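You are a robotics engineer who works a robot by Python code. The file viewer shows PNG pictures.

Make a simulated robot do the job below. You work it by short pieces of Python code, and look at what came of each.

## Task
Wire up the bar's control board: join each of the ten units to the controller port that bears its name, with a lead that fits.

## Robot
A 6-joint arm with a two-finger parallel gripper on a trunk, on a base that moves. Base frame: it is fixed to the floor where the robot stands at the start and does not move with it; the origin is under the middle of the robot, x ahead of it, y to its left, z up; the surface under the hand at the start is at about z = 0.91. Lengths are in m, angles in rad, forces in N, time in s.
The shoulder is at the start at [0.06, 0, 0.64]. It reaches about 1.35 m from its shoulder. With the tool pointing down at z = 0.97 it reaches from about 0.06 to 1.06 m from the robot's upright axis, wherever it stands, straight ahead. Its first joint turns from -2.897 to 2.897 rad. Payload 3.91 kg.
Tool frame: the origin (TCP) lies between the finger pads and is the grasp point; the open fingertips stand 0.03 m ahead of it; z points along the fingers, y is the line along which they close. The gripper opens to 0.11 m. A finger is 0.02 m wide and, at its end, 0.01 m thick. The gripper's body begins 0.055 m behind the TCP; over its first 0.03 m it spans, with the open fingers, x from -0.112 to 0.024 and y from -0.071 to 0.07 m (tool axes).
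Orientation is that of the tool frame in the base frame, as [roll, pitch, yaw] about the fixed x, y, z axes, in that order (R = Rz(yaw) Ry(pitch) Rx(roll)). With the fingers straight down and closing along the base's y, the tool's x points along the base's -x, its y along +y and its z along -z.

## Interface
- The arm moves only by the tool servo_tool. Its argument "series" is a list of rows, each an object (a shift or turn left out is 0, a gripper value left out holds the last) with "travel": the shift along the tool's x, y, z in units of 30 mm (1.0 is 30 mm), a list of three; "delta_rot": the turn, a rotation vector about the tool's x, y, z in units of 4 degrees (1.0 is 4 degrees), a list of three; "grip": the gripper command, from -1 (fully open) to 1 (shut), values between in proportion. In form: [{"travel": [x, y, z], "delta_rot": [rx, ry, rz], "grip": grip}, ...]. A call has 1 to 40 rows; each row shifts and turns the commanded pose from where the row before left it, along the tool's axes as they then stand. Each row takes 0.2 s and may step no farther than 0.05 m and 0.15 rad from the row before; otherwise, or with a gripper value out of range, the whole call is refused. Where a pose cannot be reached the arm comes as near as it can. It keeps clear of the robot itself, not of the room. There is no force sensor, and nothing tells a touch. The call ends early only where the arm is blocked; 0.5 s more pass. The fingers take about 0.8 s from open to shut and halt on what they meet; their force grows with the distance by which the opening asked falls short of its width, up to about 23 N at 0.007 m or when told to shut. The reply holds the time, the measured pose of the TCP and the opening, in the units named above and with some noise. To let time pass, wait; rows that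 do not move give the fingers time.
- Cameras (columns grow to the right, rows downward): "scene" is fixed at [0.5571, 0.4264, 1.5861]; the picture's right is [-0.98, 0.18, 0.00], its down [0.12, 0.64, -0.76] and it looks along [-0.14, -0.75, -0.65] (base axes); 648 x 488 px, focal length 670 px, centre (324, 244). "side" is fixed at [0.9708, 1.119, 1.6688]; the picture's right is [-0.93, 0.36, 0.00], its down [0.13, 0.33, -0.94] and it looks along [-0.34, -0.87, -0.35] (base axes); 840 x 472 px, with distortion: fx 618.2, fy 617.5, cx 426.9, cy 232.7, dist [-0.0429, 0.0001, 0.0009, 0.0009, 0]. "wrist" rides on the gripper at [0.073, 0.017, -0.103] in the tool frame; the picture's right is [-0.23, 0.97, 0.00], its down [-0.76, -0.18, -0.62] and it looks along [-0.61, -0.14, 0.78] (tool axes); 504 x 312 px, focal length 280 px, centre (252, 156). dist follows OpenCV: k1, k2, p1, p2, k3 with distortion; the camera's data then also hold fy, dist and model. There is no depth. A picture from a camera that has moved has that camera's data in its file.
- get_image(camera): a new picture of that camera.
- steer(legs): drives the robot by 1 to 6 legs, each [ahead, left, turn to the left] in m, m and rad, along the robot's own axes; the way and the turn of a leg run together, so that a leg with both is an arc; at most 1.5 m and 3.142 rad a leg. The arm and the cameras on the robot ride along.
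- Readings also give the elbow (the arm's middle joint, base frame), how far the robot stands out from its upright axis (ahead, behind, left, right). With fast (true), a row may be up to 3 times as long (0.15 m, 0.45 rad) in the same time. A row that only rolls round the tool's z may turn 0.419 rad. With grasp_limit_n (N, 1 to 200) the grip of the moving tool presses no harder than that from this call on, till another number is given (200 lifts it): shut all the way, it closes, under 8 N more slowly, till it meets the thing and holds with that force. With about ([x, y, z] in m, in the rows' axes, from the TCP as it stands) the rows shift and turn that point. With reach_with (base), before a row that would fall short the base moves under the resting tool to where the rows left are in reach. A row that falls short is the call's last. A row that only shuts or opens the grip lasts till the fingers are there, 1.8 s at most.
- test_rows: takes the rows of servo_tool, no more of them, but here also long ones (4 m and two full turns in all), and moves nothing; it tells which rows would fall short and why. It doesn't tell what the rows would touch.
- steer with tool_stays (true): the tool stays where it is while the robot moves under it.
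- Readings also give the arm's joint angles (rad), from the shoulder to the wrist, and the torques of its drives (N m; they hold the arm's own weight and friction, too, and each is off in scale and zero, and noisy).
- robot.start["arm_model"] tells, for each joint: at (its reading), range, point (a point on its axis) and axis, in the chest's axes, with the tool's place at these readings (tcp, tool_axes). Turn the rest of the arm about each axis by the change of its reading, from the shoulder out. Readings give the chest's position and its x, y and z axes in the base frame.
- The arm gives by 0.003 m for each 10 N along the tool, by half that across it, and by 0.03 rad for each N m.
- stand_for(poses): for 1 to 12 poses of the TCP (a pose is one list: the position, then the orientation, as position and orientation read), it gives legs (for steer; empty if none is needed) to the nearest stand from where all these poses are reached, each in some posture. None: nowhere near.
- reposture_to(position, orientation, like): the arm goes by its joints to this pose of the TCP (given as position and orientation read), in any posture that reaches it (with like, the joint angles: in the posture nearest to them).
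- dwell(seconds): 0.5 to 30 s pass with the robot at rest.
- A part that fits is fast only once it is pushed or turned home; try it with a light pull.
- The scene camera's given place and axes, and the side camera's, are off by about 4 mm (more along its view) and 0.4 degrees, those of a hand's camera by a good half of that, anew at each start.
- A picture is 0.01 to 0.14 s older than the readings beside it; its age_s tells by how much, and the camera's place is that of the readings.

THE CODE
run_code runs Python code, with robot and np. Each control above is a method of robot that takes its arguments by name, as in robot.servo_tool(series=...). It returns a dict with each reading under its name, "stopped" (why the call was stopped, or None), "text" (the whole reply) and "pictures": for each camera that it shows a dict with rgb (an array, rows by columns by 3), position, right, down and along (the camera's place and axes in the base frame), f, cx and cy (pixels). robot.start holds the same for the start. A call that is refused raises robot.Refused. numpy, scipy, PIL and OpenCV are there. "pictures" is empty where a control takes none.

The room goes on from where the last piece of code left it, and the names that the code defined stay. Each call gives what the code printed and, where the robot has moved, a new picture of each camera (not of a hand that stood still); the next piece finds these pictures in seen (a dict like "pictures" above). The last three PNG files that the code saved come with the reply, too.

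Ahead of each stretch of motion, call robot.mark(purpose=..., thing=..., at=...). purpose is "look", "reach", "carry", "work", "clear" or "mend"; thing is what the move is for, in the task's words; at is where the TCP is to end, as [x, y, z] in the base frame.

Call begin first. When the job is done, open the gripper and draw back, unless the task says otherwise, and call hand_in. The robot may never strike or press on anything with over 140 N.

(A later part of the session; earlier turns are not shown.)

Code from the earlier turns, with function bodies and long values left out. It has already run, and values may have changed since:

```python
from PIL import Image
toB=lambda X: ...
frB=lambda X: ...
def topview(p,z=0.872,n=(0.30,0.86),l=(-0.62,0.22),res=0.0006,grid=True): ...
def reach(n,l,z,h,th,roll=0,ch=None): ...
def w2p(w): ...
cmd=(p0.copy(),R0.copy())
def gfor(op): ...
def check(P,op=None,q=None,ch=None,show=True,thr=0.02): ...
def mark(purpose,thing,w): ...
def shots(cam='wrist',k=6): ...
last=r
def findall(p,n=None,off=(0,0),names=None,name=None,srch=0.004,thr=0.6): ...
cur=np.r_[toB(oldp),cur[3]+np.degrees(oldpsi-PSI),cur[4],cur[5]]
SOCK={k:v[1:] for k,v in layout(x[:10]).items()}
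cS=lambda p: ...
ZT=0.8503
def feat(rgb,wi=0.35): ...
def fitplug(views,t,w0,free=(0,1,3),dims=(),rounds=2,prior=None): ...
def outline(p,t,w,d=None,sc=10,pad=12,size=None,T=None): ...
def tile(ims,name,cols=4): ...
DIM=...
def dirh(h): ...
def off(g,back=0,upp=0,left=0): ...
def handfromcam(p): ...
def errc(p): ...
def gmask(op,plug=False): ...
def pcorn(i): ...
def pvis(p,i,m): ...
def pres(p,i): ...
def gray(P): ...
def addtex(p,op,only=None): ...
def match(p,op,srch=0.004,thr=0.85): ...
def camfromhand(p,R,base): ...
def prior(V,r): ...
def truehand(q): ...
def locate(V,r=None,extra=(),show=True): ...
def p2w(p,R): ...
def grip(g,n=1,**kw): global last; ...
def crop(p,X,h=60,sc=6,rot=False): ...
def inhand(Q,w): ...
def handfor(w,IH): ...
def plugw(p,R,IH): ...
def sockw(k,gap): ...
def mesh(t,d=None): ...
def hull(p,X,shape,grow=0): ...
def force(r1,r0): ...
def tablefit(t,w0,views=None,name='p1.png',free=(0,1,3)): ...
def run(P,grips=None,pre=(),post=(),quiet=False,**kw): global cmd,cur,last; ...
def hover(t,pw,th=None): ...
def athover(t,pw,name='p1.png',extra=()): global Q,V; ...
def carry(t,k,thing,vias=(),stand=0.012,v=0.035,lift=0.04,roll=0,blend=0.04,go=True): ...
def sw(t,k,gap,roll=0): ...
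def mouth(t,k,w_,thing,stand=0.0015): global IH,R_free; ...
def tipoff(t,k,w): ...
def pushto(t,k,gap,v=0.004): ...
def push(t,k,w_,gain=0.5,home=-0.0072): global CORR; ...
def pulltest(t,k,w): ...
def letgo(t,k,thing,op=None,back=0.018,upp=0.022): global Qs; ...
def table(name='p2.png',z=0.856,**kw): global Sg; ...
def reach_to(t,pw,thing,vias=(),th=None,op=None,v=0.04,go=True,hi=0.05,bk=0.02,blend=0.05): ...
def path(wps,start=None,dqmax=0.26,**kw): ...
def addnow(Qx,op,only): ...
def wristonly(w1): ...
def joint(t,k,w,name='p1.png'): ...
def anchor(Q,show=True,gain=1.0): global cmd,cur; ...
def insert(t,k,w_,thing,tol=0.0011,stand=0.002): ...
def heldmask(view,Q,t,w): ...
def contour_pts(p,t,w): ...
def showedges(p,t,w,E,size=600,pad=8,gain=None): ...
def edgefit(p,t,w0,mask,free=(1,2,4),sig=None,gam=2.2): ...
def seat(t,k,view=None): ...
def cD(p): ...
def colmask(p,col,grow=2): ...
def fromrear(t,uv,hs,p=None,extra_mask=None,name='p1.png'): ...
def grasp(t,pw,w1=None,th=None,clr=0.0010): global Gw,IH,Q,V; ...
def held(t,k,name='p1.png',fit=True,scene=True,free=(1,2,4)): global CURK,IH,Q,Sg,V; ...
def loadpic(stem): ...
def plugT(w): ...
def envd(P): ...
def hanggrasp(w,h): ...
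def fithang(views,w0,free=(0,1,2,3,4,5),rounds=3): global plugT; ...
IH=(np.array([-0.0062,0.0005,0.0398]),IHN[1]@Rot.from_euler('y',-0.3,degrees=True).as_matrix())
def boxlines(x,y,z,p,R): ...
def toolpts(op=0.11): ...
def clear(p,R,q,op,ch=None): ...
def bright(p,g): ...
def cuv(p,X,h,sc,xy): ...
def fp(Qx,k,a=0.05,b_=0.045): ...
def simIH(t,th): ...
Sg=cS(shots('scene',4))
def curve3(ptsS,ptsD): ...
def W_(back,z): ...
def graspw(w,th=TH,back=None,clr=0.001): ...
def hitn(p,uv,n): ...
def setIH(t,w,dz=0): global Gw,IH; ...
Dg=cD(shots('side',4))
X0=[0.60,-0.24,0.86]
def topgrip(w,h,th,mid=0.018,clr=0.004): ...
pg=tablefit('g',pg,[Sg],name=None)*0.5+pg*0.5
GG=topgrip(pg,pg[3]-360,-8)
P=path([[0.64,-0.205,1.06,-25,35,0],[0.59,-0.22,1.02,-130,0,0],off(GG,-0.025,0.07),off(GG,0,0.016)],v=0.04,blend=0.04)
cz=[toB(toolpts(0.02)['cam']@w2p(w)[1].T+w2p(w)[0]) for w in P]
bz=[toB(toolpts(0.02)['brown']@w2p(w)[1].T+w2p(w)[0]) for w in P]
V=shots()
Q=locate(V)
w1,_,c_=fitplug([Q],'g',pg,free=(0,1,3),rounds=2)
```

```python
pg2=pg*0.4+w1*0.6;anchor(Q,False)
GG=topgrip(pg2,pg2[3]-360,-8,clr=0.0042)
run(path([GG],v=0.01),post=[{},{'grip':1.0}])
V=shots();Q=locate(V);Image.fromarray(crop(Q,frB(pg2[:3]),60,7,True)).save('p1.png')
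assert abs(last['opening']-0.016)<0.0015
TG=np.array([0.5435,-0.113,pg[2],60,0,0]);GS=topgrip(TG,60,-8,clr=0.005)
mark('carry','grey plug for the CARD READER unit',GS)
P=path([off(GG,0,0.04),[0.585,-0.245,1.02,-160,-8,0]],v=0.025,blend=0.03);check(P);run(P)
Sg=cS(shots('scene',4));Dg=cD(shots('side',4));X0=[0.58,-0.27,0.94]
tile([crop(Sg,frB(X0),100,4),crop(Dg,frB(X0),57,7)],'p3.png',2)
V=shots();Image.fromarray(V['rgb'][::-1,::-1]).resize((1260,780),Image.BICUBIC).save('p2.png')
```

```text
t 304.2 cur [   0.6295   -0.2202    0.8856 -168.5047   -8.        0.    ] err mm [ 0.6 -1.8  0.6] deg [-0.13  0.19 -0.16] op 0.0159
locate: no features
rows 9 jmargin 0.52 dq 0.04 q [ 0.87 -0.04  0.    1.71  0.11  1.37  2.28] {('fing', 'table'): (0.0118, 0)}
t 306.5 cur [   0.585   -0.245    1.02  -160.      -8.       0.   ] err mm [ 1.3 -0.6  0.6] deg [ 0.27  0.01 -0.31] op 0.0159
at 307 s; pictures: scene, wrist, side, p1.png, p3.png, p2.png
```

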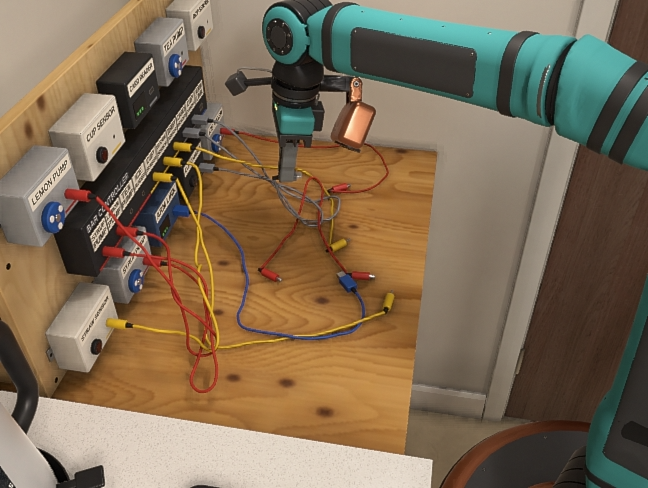

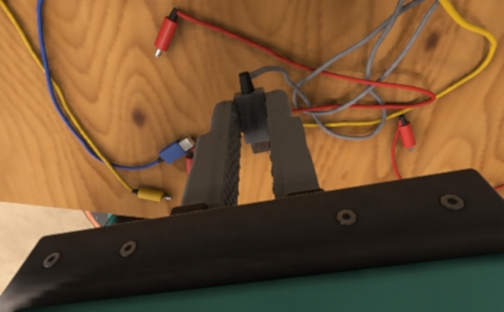

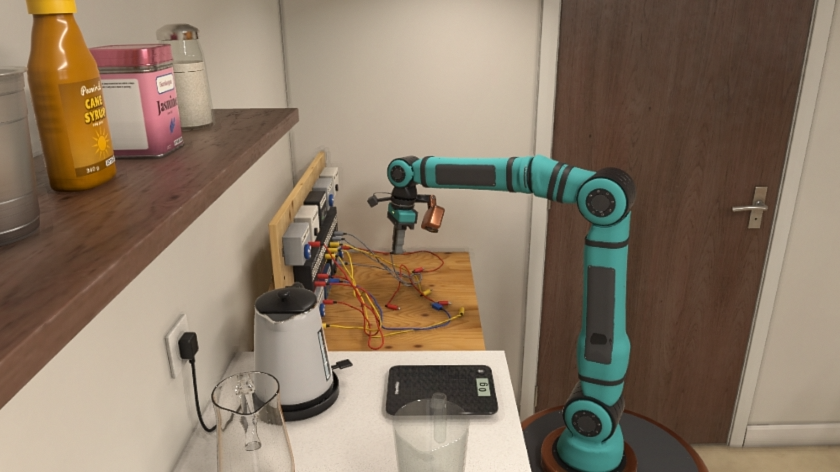

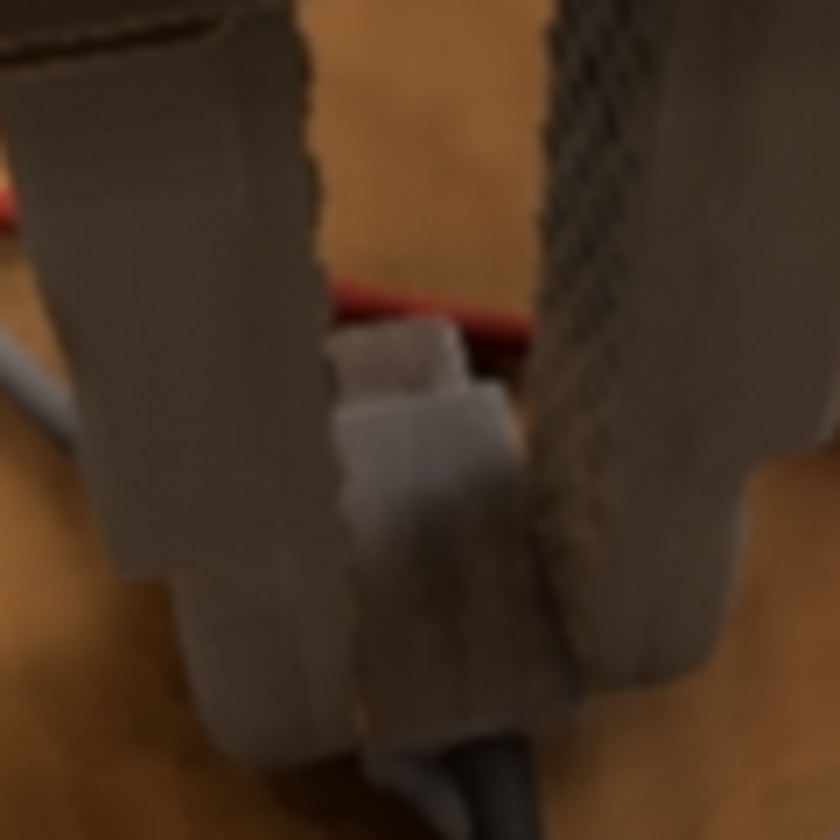

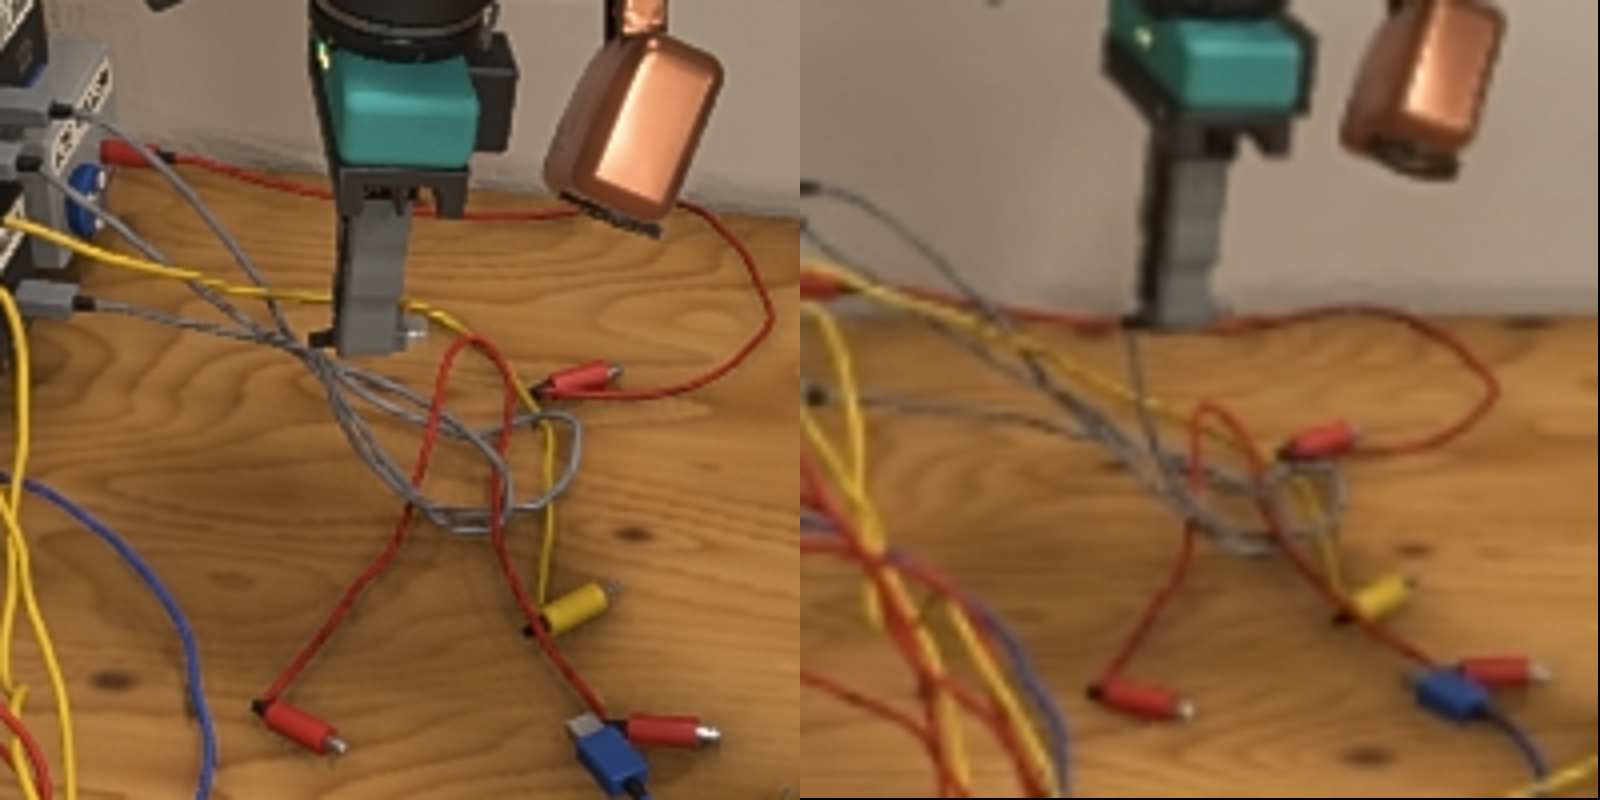

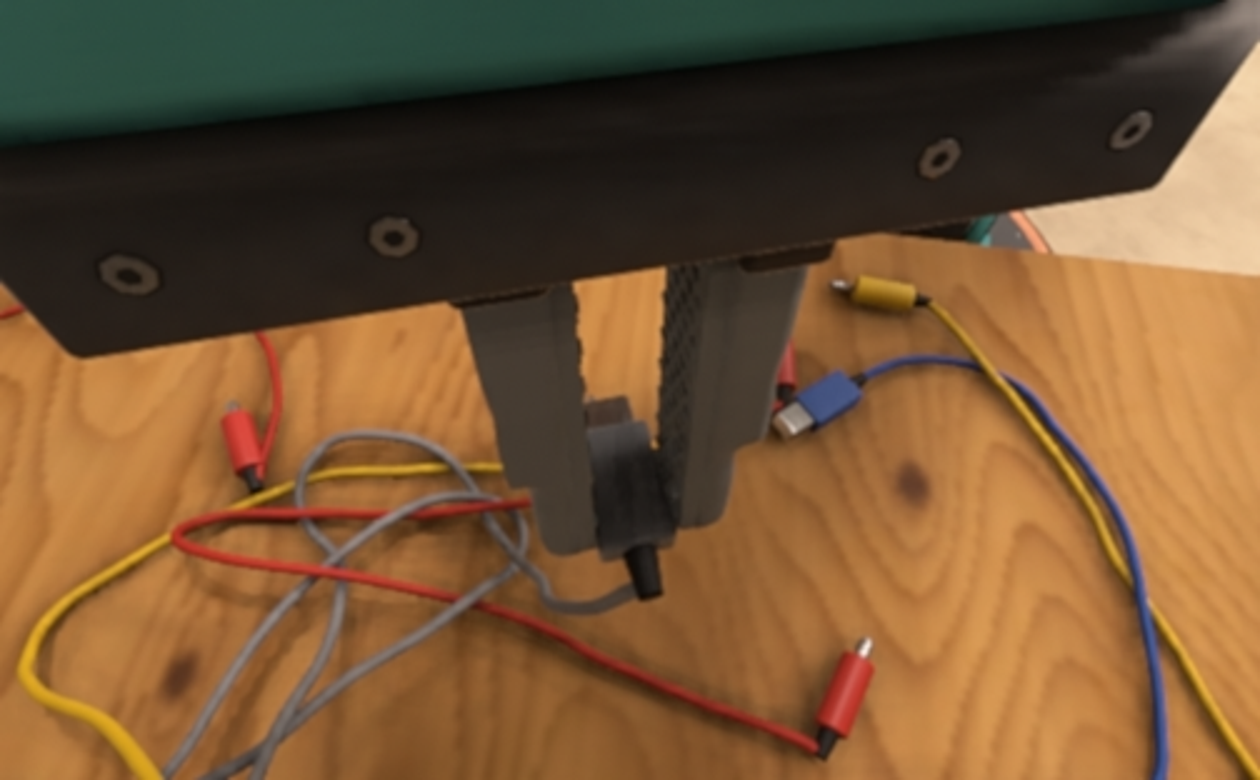

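```python
TG=np.array([0.540,-0.110,pg[2],60,0,0]);GS=topgrip(TG,60,-8,clr=0.005)
P=path([[0.57,-0.225,1.015,-60,-8,0],[0.54,-0.15,0.95,35,-8,0],off(GS,0,0.02),GS],v=0.035,wv=0.145,blend=0.04);res=check(P,thr=0.02)
assert res[0]>0.05
run(P)
V=shots();Q=locate(V);Q['mask']=gmask(last['opening']);Sg=cS(shots('scene',4))
X0=TG[:3]
tile([outline(Q,'g',TG,size=560,pad=45)[::-1,::-1],outline(Sg,'g',TG,size=560,pad=40)],'p1.png')
table()
```

```text
rows 30 jmargin 0.43 dq 0.14 q [ 0.6  -0.12  0.    2.04 -0.14  1.26 -1.24] {('fing', 'table'): (0.005, 29)}
t 313.0 cur [ 0.5331 -0.122   0.8864 60.     -8.      0.    ] err mm [ 0.9 -1.2  1. ] deg [ 0.15 -0.05 -0.33] op 0.016
locate: no features
at 313 s; pictures: scene, wrist, side, p1.png, p2.png
```

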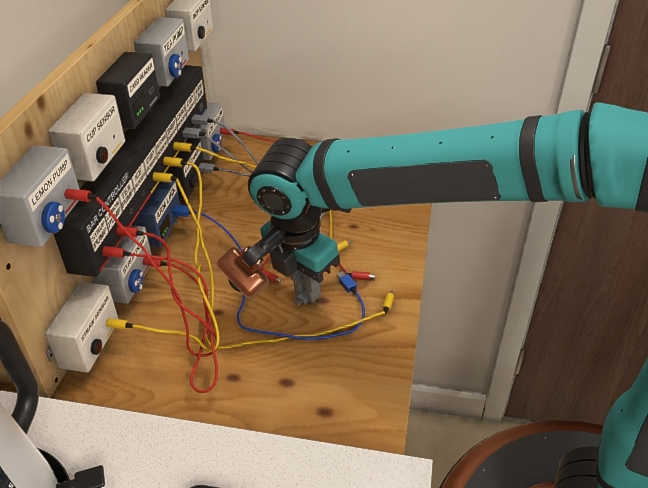

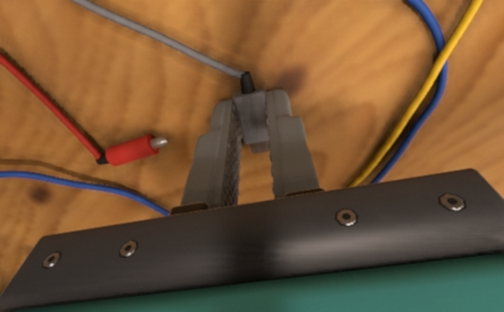

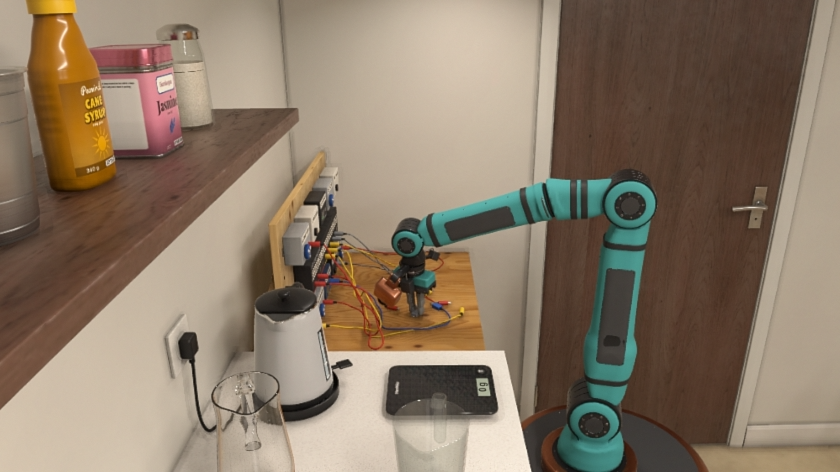

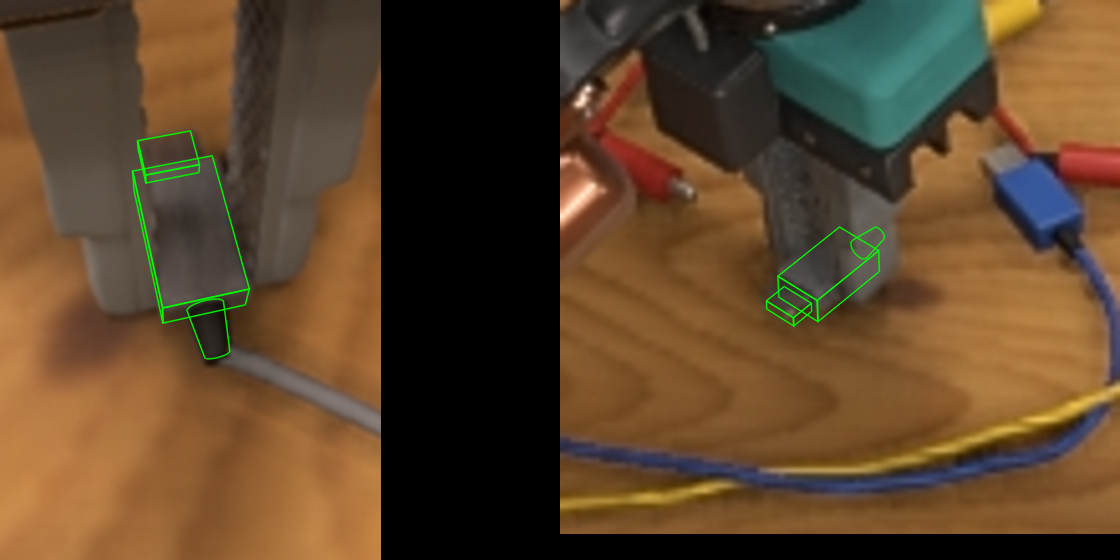

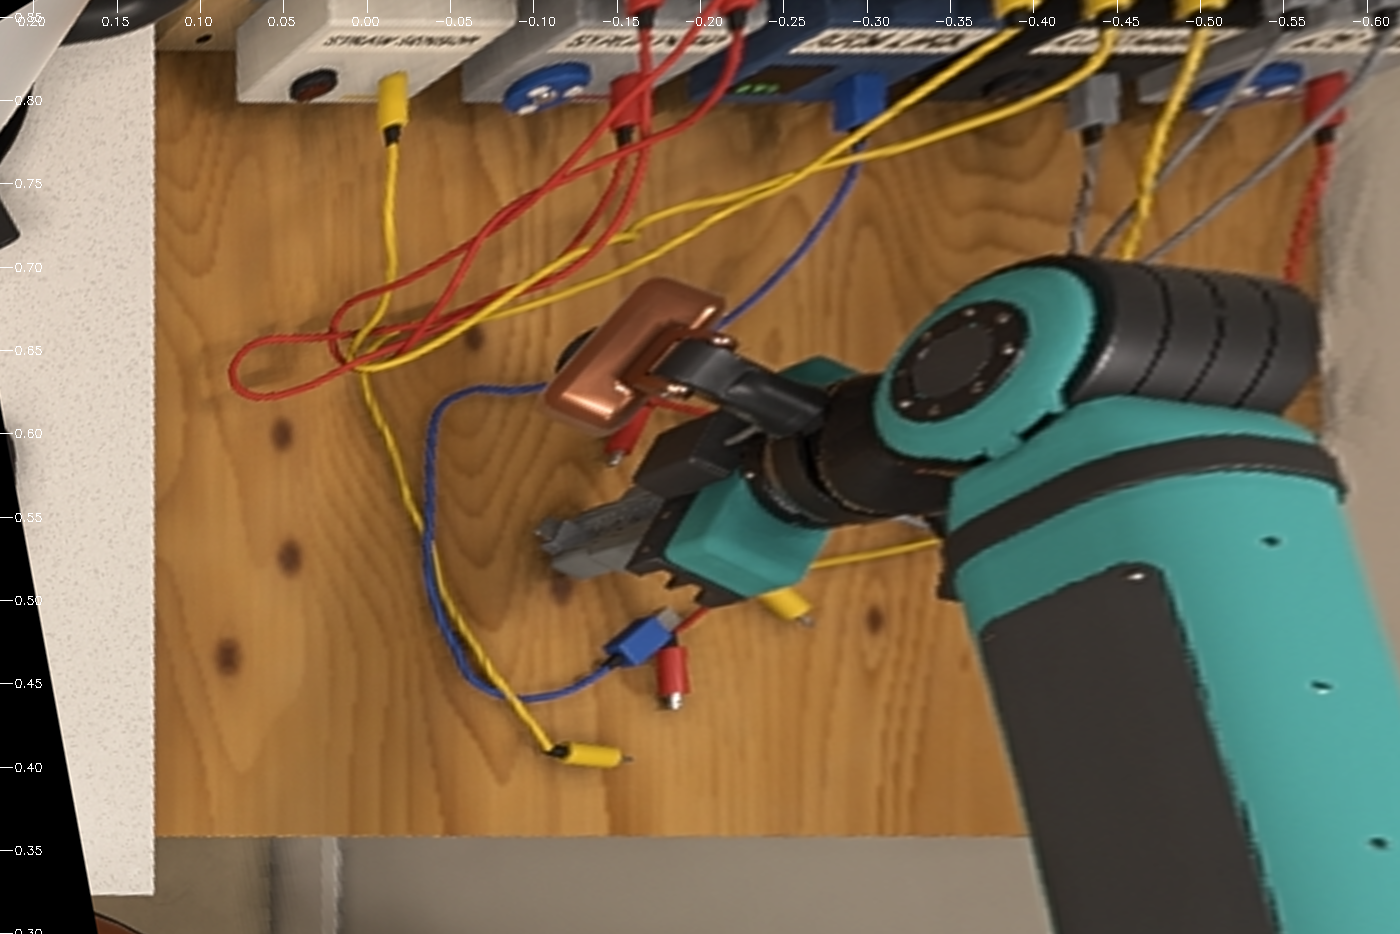

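```python
TH=45
G,Hv=hover('g',TG);Hv=off(G,0.005,0.012)
run(path([off(cur,0,-0.0015)],v=0.004),post=[{'grip':gfor(0.0235)}],quiet=True)
mark('reach','grey plug for the CARD READER unit',G)
mid=(np.array(cur)+Hv)/2;mid[2]+=0.006
P=path([mid,Hv],v=0.03,wv=0.14,blend=0.05);check(P,thr=0.006);run(P)
V=shots();Q=locate(V);Q['mask']=gmask(last['opening']);Sg=cS(shots('scene',4));Dg=cD(shots('side',4))
pw=tablefit('g',TG,[Sg],name='p2.png')
w1=athover('g',pw)
```

```text
rows 9 jmargin 0.42 dq 0.15 q [ 1.   -0.12  0.    2.14  0.81  1.33 -1.97] {('fing', 'table'): (0.0048, 0)}
t 316.2 cur [ 0.5211 -0.1427  0.8916 60.     45.      0.    ] err mm [ 2.  -0.6  1.4] deg [-0.09 -0.11 -0.12] op 0.0231
locate: 2 feats, med 0.09 px, shift from readings [-0.1 -0.1  0.1] [-0.01 -0.   -0.  ]
plug g [ 0.5406 -0.1111  0.8548 61.4278  0.      0.    ] cost 3.88
locate: 2 feats, med 0.10 px, shift from readings [-0.1 -0.2  0.1] [-0.01 -0.   -0.  ]
wrist fit: along 0.9 left -0.3 mm, heading 62.9 (1.5) cost 1.50 | hand-cmd [ 1.7 -0.6  1.4]
at 316 s; pictures: scene, wrist, side, p2.png, p1.png
```

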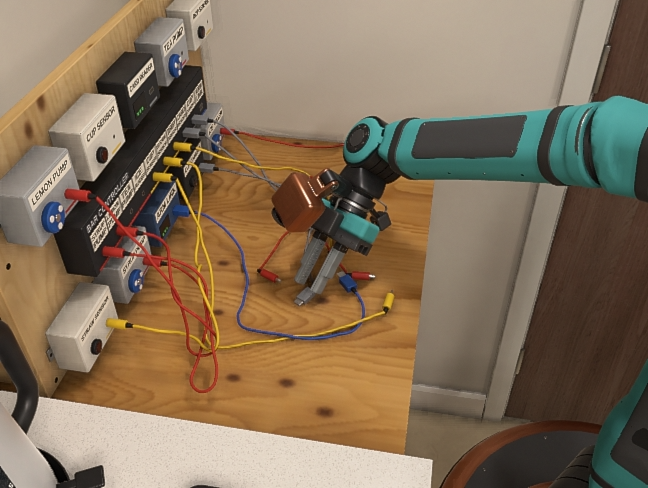

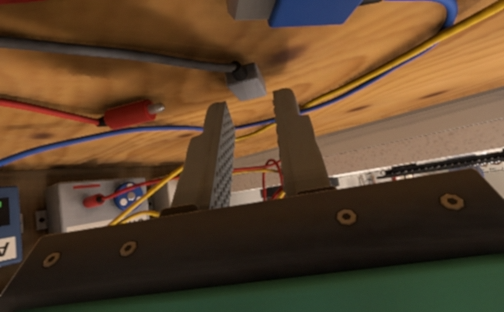

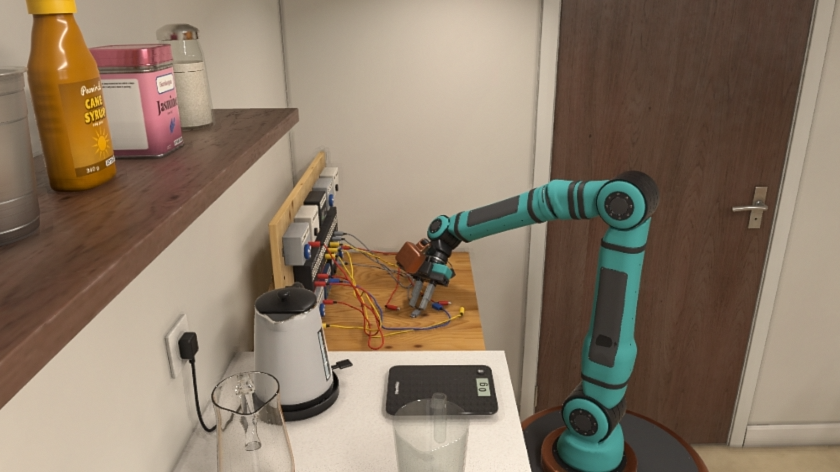

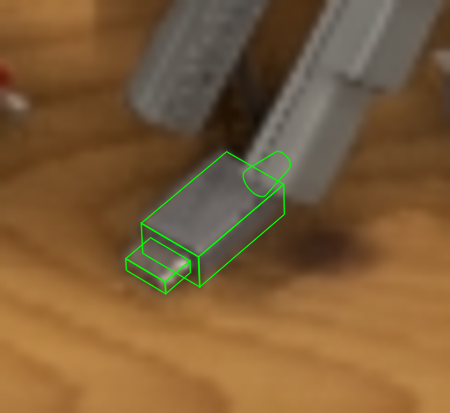

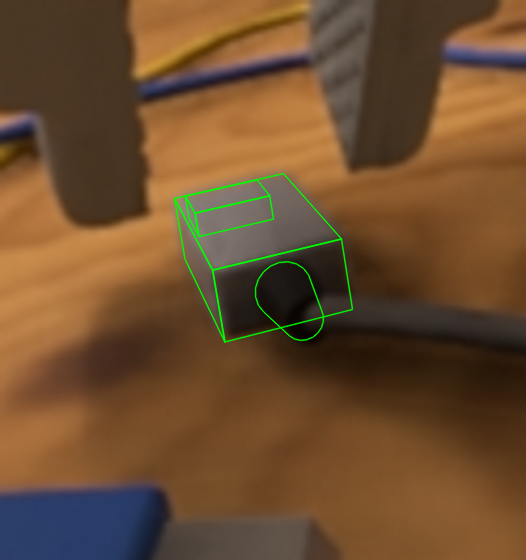

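```python
grasp('g',pw,w1)
A=handfor(sockw('t2',DIM['g']['tl']+0.016),IH);print(A)
mark('carry','grey plug for the CARD READER unit',handfor(sockw('t2',0),IH))
P=path([off(cur,0,0.06),[0.585,-0.215,1.04,25,44,0],[0.655,-0.245,1.11,3,A[4],0]],v=0.028,blend=0.04);res=check(P,thr=0.02);assert res[0]>0.05
run(P)
table();Dg=cD(shots('side',4));X0=[0.62,-0.30,0.95]
tile([crop(Sg,frB(X0),100,4),crop(Dg,frB(X0),57,7)],'p3.png',2)
V=shots();Q=locate(V);Image.fromarray(V['rgb'][::-1,::-1]).resize((1260,780),Image.BICUBIC).save('p1.png')
```

```text
height corr -0.2 mm
rows 4 jmargin 0.42 dq 0.02 q [ 0.99 -0.1   0.    2.14  0.8   1.33 -2.01] {}
t 317.8 cur [ 0.5256 -0.1403  0.8794 62.4621 45.      0.    ] err mm [-1.4  1.3 -0.5] deg [-0.06  0.06 -0.18] op 0.0159
locate: 2 feats, med 0.19 px, shift from readings [-0.  -1.1  0.4] [-0.07 -0.1  -0.01]
in hand [-0.0069  0.0006  0.0394] opening 0.0159
[ 0.7316 -0.2454  1.1438  0.     43.6     0.    ]
rows 14 jmargin 0.43 dq 0.14 q [ 0.9  -0.1   0.    1.72  0.5   0.92 -0.77] {('fing', 'table'): (0.0099, 0)}
t 321.1 cur [ 0.655 -0.245  1.11   3.    43.6    0.   ] err mm [-1.9 -1.4 -0.7] deg [ 0.28 -0.1  -0.14] op 0.0159
locate: 39 feats, med 0.12 px, shift from readings [-0.1  0.3 -0.8] [-0.07 -0.03  0.02]
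at 321 s; pictures: scene, wrist, side, p2.png, p3.png, p1.png
```

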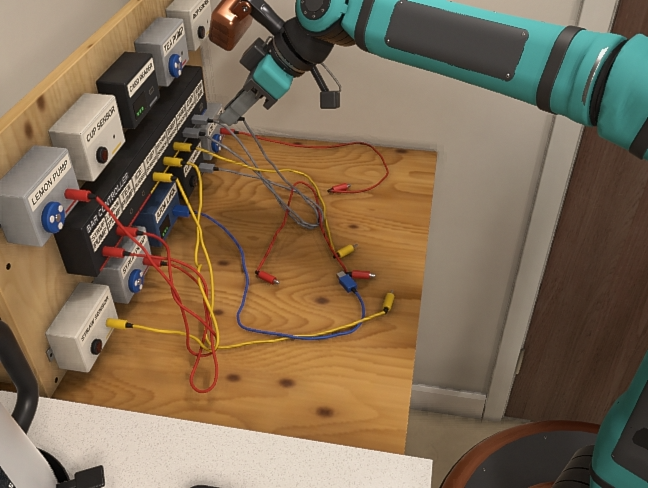

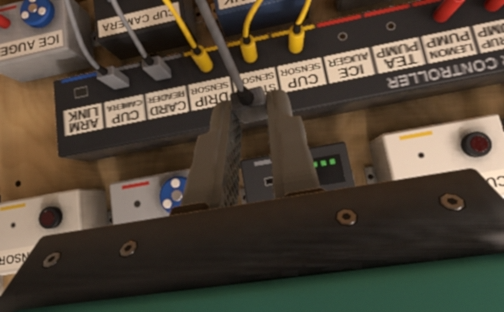

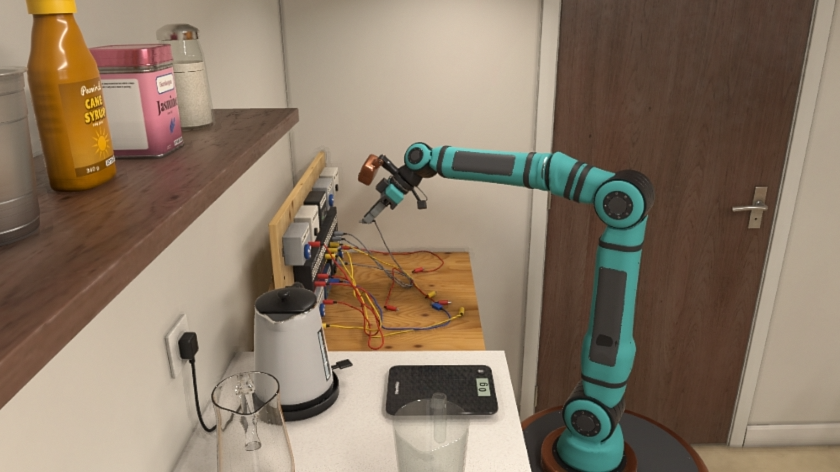

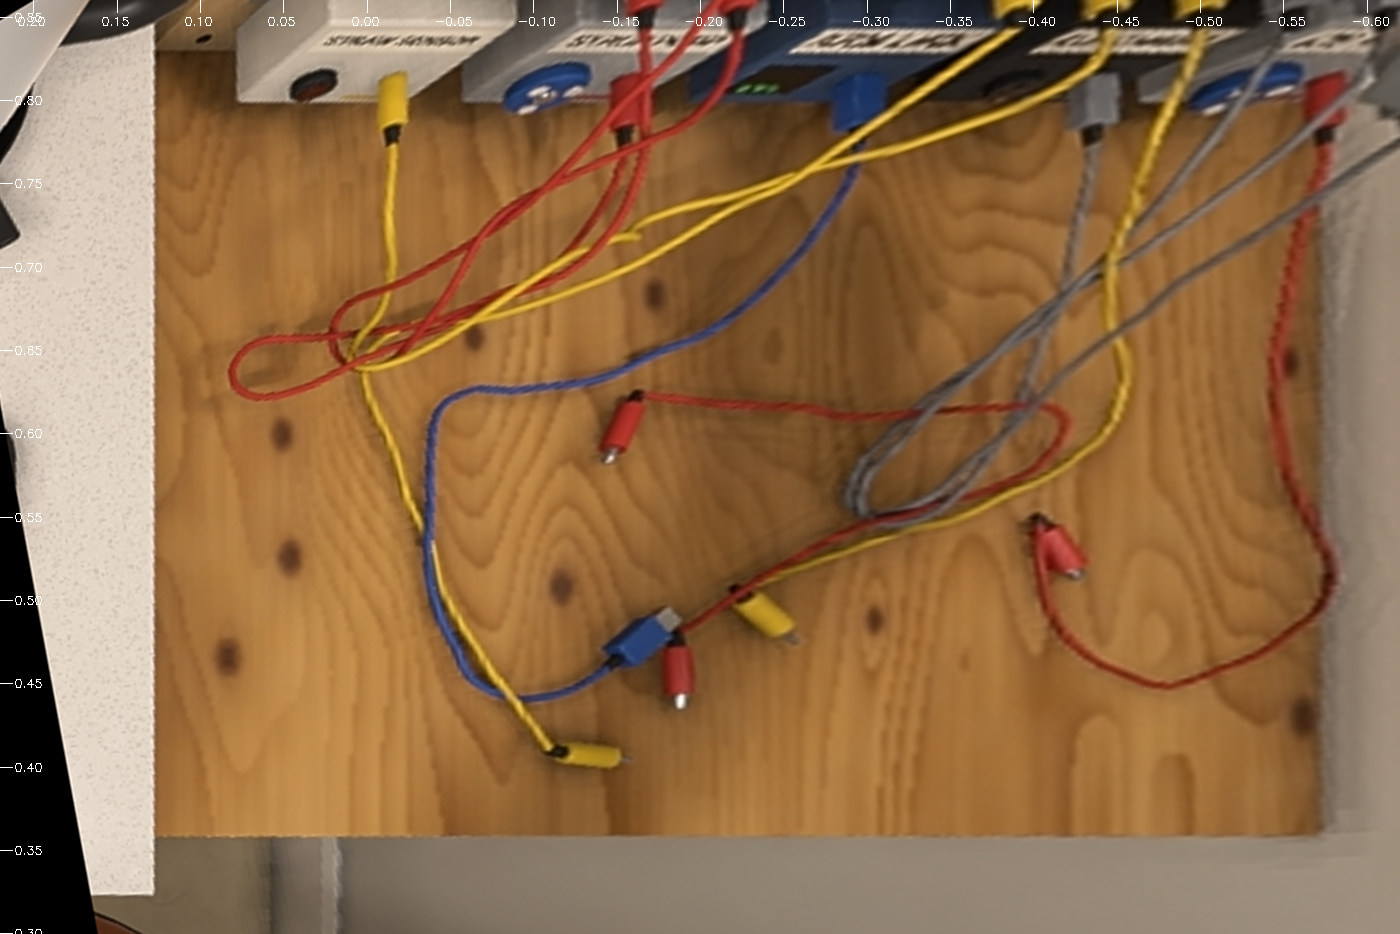

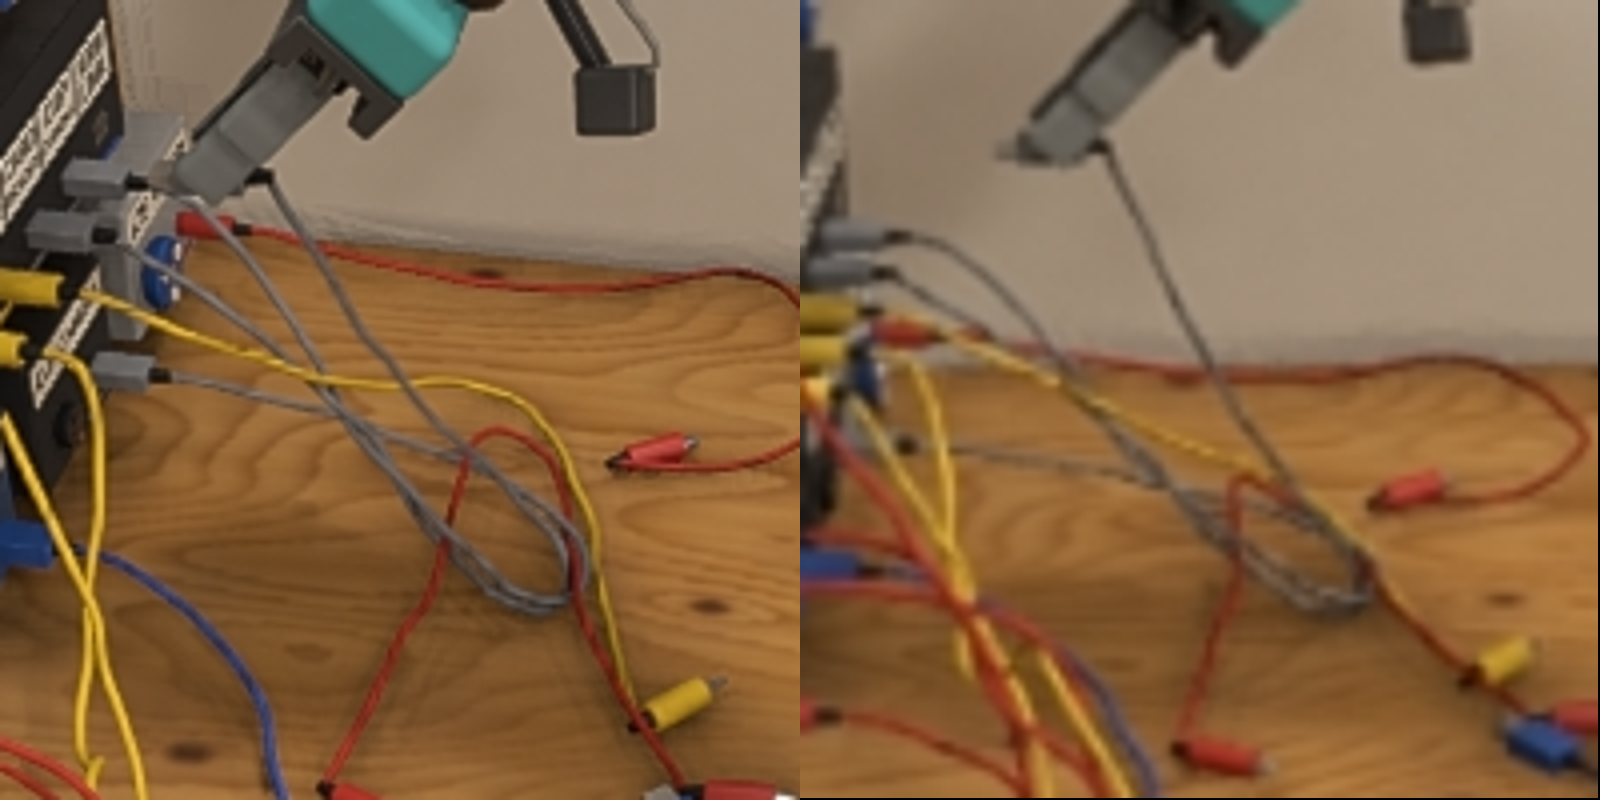

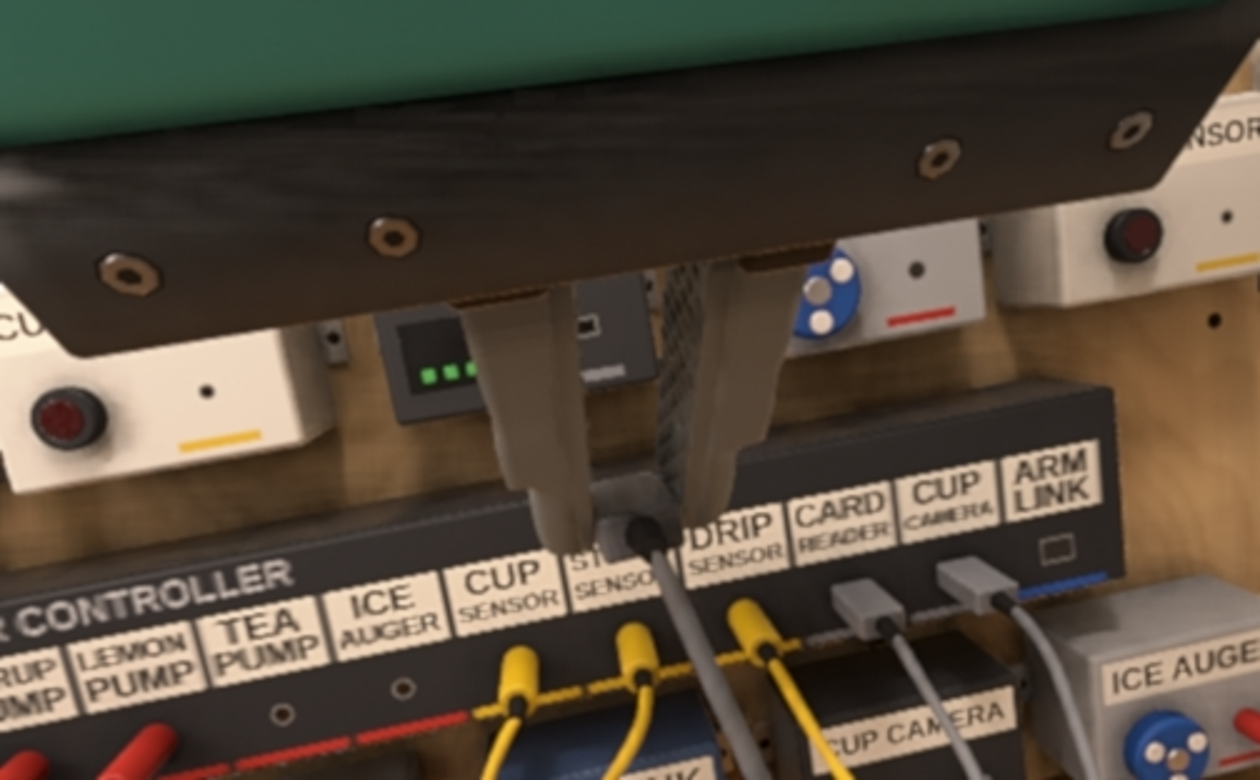

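```python
o=findall(Q,names=['t1','t3','t4','c2','c3','c9'])
for k,v in o.items(): print(k,(np.array(v[1:3])-SOCK[k]).round(5)*1e3,round(v[3],2))
P=path([off(A,0.025,0),A],v=0.025,blend=0.02);check(P,thr=0.012);run(P)
w_=held('g','t2')
print(addtex(Q,0.016,only=['t2','t3','t4']))
o=findall(Q,names=['t1','t3','t4','c2','c3','c9'])
for k,v in o.items(): print(k,(np.array(v[1:3])-SOCK[k]).round(5)*1e3,round(v[3],2))
table()
Image.fromarray(V['rgb'][::-1,::-1]).resize((1260,780),Image.BICUBIC).save('p3.png')
```

```text
c2 [ 0.18 -0.08] 0.96
c3 [ 0.15 -0.1 ] 0.96
c9 [ 0.07 -0.11] 0.95
t1 [ 0.22 -0.04] 1.0
t3 [ 0.12 -0.02] 0.99
t4 [-0.07 -0.02] 0.99
rows 6 jmargin 0.87 dq 0.06 q [ 0.83  0.01  0.    1.54  0.39  0.93 -0.59] {}
t 323.1 cur [ 0.7316 -0.2454  1.1438  0.     43.6     0.    ] err mm [-1.2 -1.3 -2.1] deg [ 0.19 -0.06 -0.08] op 0.0159
locate: 17 feats, med 0.17 px, shift from readings [-0.4  0.3 -0. ] [-0.05 -0.02  0.04]
shading fit [ 0.   -0.72  4.2   0.    8.12  0.  ] cost 1.14
edge fit    [ 0.   -0.22  0.35  0.   -0.31  0.  ] {'front': 3, 'rear': 6, 'rel': 16} 0.15
edge fit    [ 0.   -0.07  0.21  0.   -1.17  0.  ] {'front': 3, 'rear': 17, 'rel': 15} 0.45
gap of body 25.3 mm; tip off socket l,z [-1.15 -1.9 ] yaw,pitch,roll [-0.1  -0.11  0.21] | hand-cmd [-1.4 -0.8 -2. ]
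10
c9 [-0.16 -0.5 ] 0.96
t1 [ 0.14 -0.05] 0.99
t3 [ 0.   -0.18] 1.0
at 323 s; pictures: scene, wrist, side, p1.png, p2.png, p3.png
```

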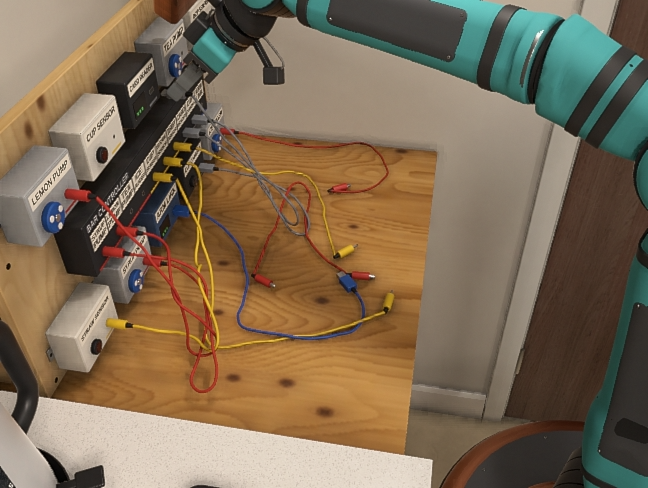

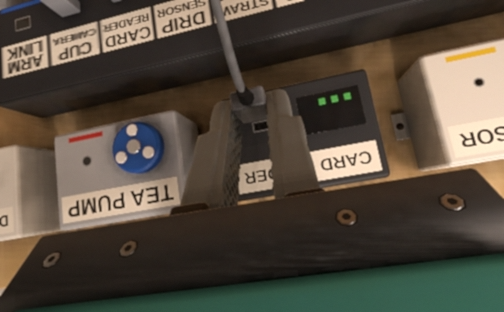

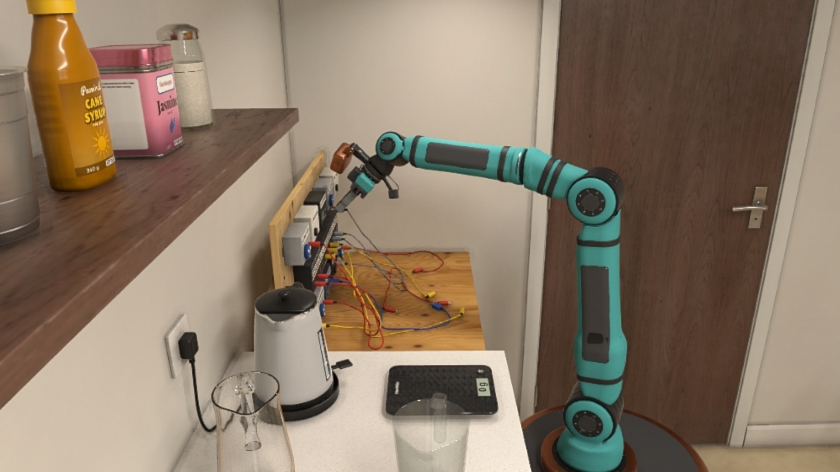

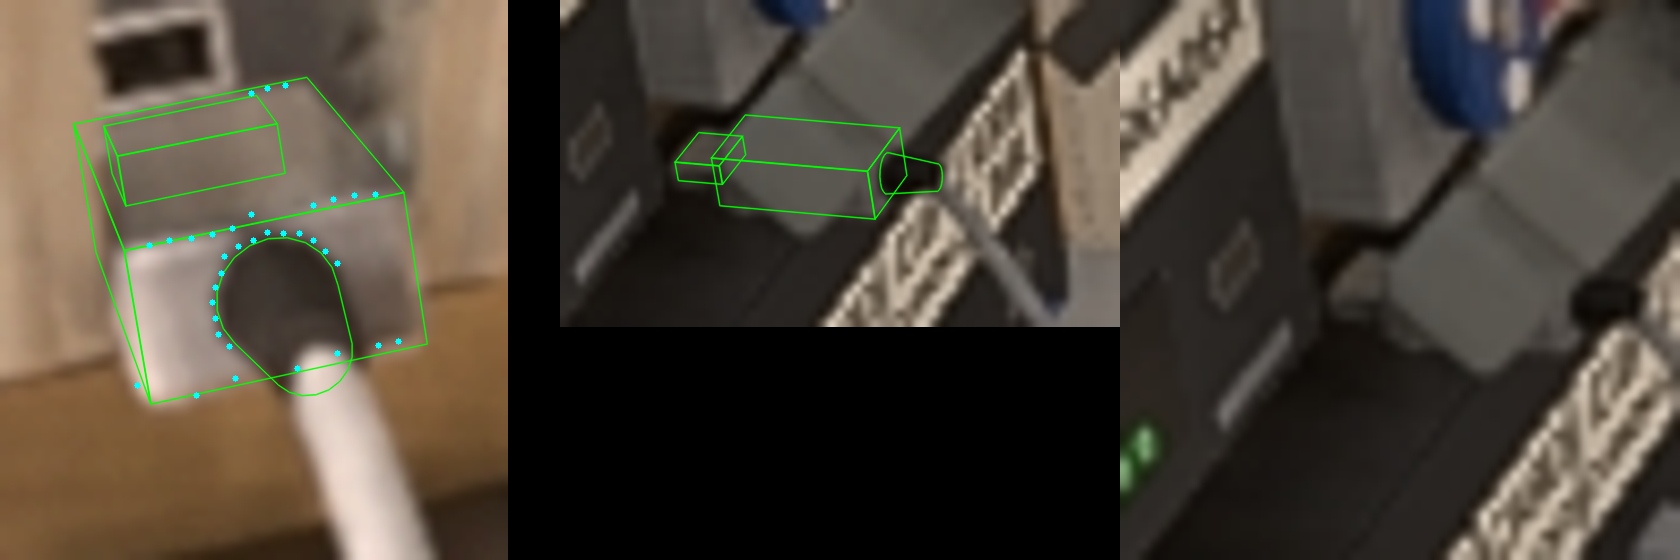

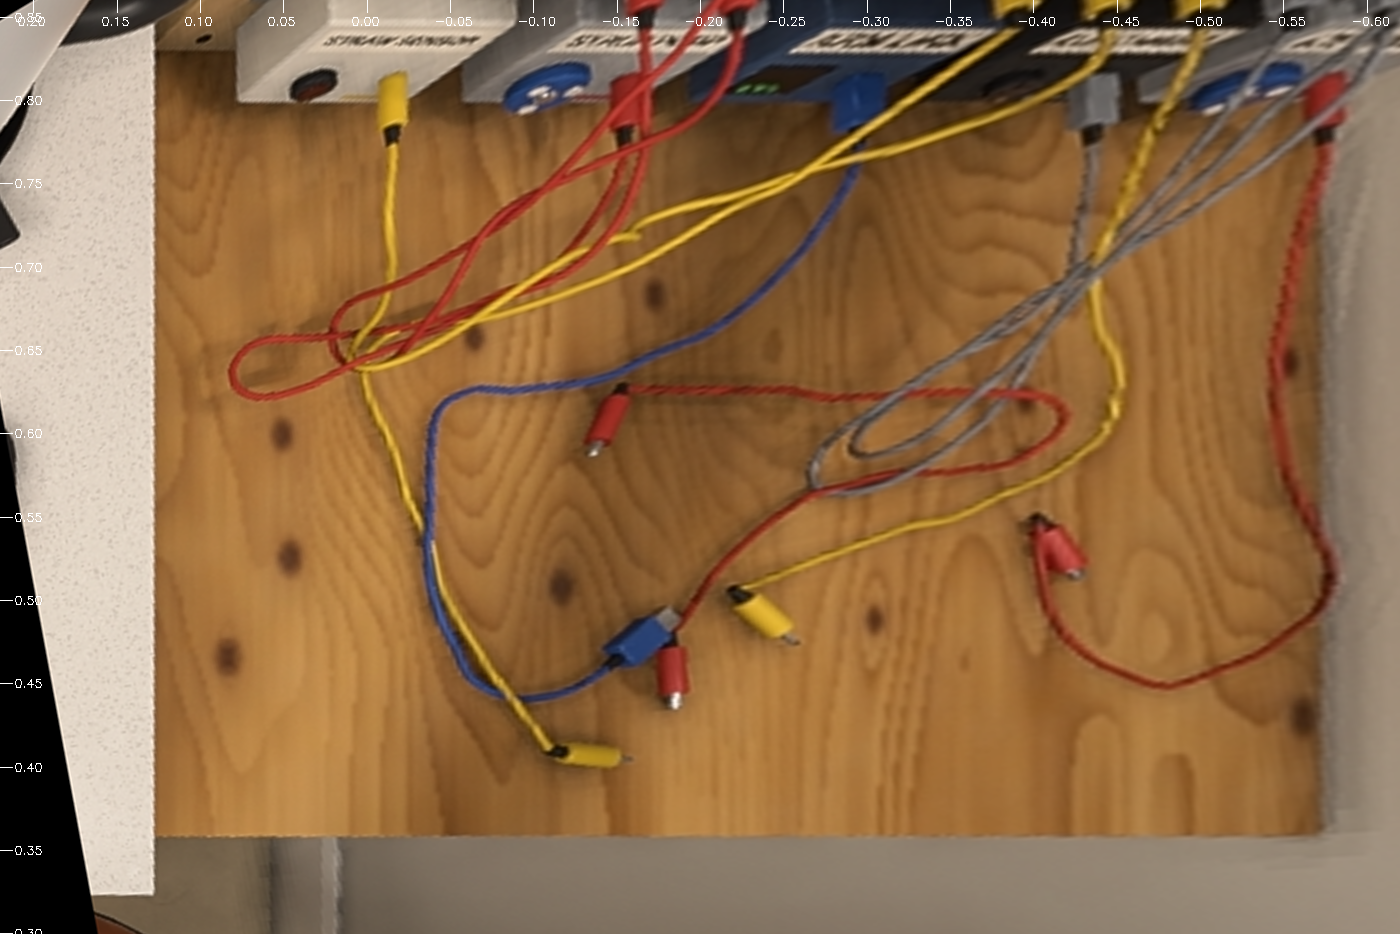

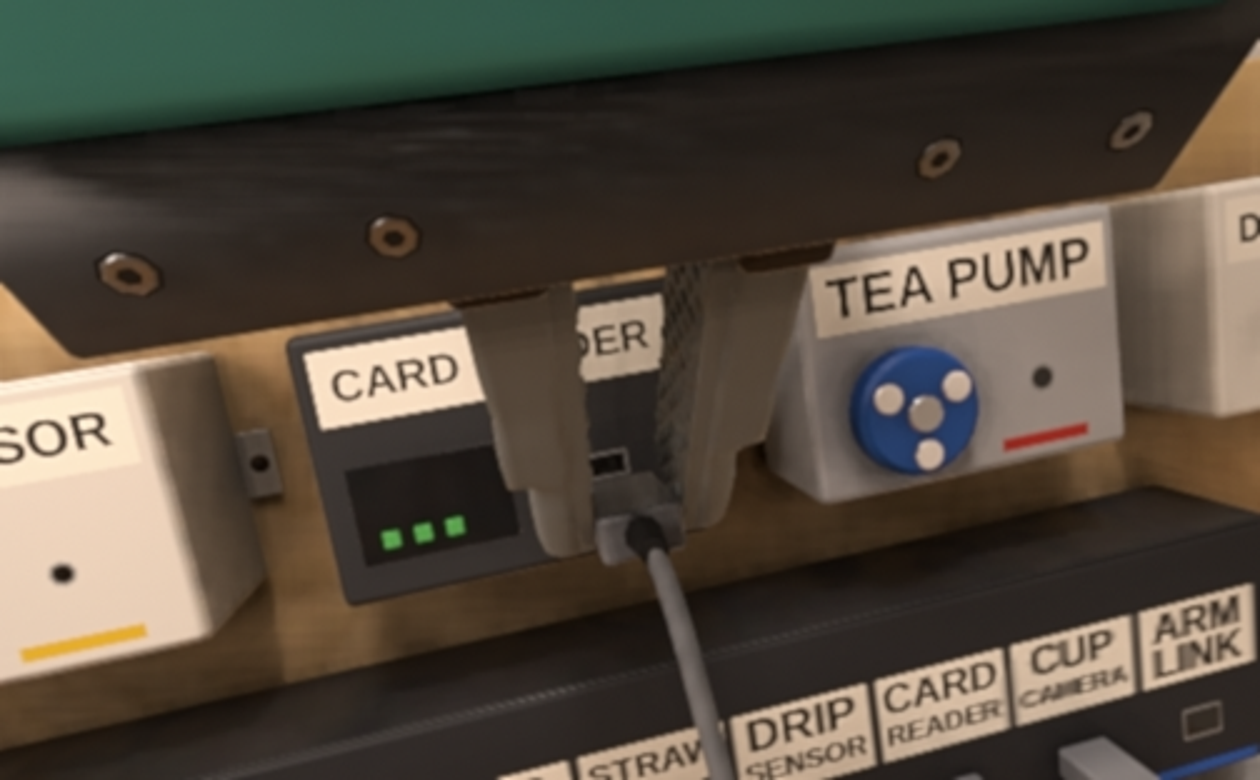

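```python
w_[2]-=0.00007;w_[4]-=0.3
w_=insert('g','t2',w_,'grey plug into the CARD READER unit')
```

```text
rows 5 jmargin 1.02 dq 0.01 q [ 0.82  0.03  0.    1.52  0.39  0.91 -0.58] {}
t 324.7 cur [ 0.7454 -0.2451  1.1436  0.0022 44.209  -0.    ] err mm [ 0.8 -1.   1.1] deg [ 0.19  0.55 -0.08] op 0.0159
locate: 13 feats, med 0.08 px, shift from readings [-0.2  0.1 -0.7] [ 0.   -0.01  0.05]
gap of body 9.5 mm; tip off socket l,z [-0.04 -0.21] yaw,pitch,roll [-0.04 -0.4   0.23] | hand-cmd [ 0.6 -0.1  0.1]
  pushed to 0.0015000000000000005 force [10.3 -1.3  1.7]
locate: 13 feats, med 0.06 px, shift from readings [ 0.3 -0.5  0.3] [-0.    0.04  0.01]
gap of body 4.4 mm; tip off socket l,z [-0.59 -0.03] yaw,pitch,roll [-0.01 -0.71 -0.14] | hand-cmd [-2.6 -0.5  0.4]
  pushed to -0.0072 force [21.3 -0.4  5.8]
locate: 13 feats, med 0.08 px, shift from readings [-0.4 -0.5 -0.5] [-0.04 -0.    0.01]
gap of body -0.3 mm; tip off socket l,z [-0.15 -0.06] yaw,pitch,roll [-0.14 -1.19 -0.12] | hand-cmd [-6.4 -0.   0.7]
at 327 s; pictures: scene, wrist, side, p1.png
```

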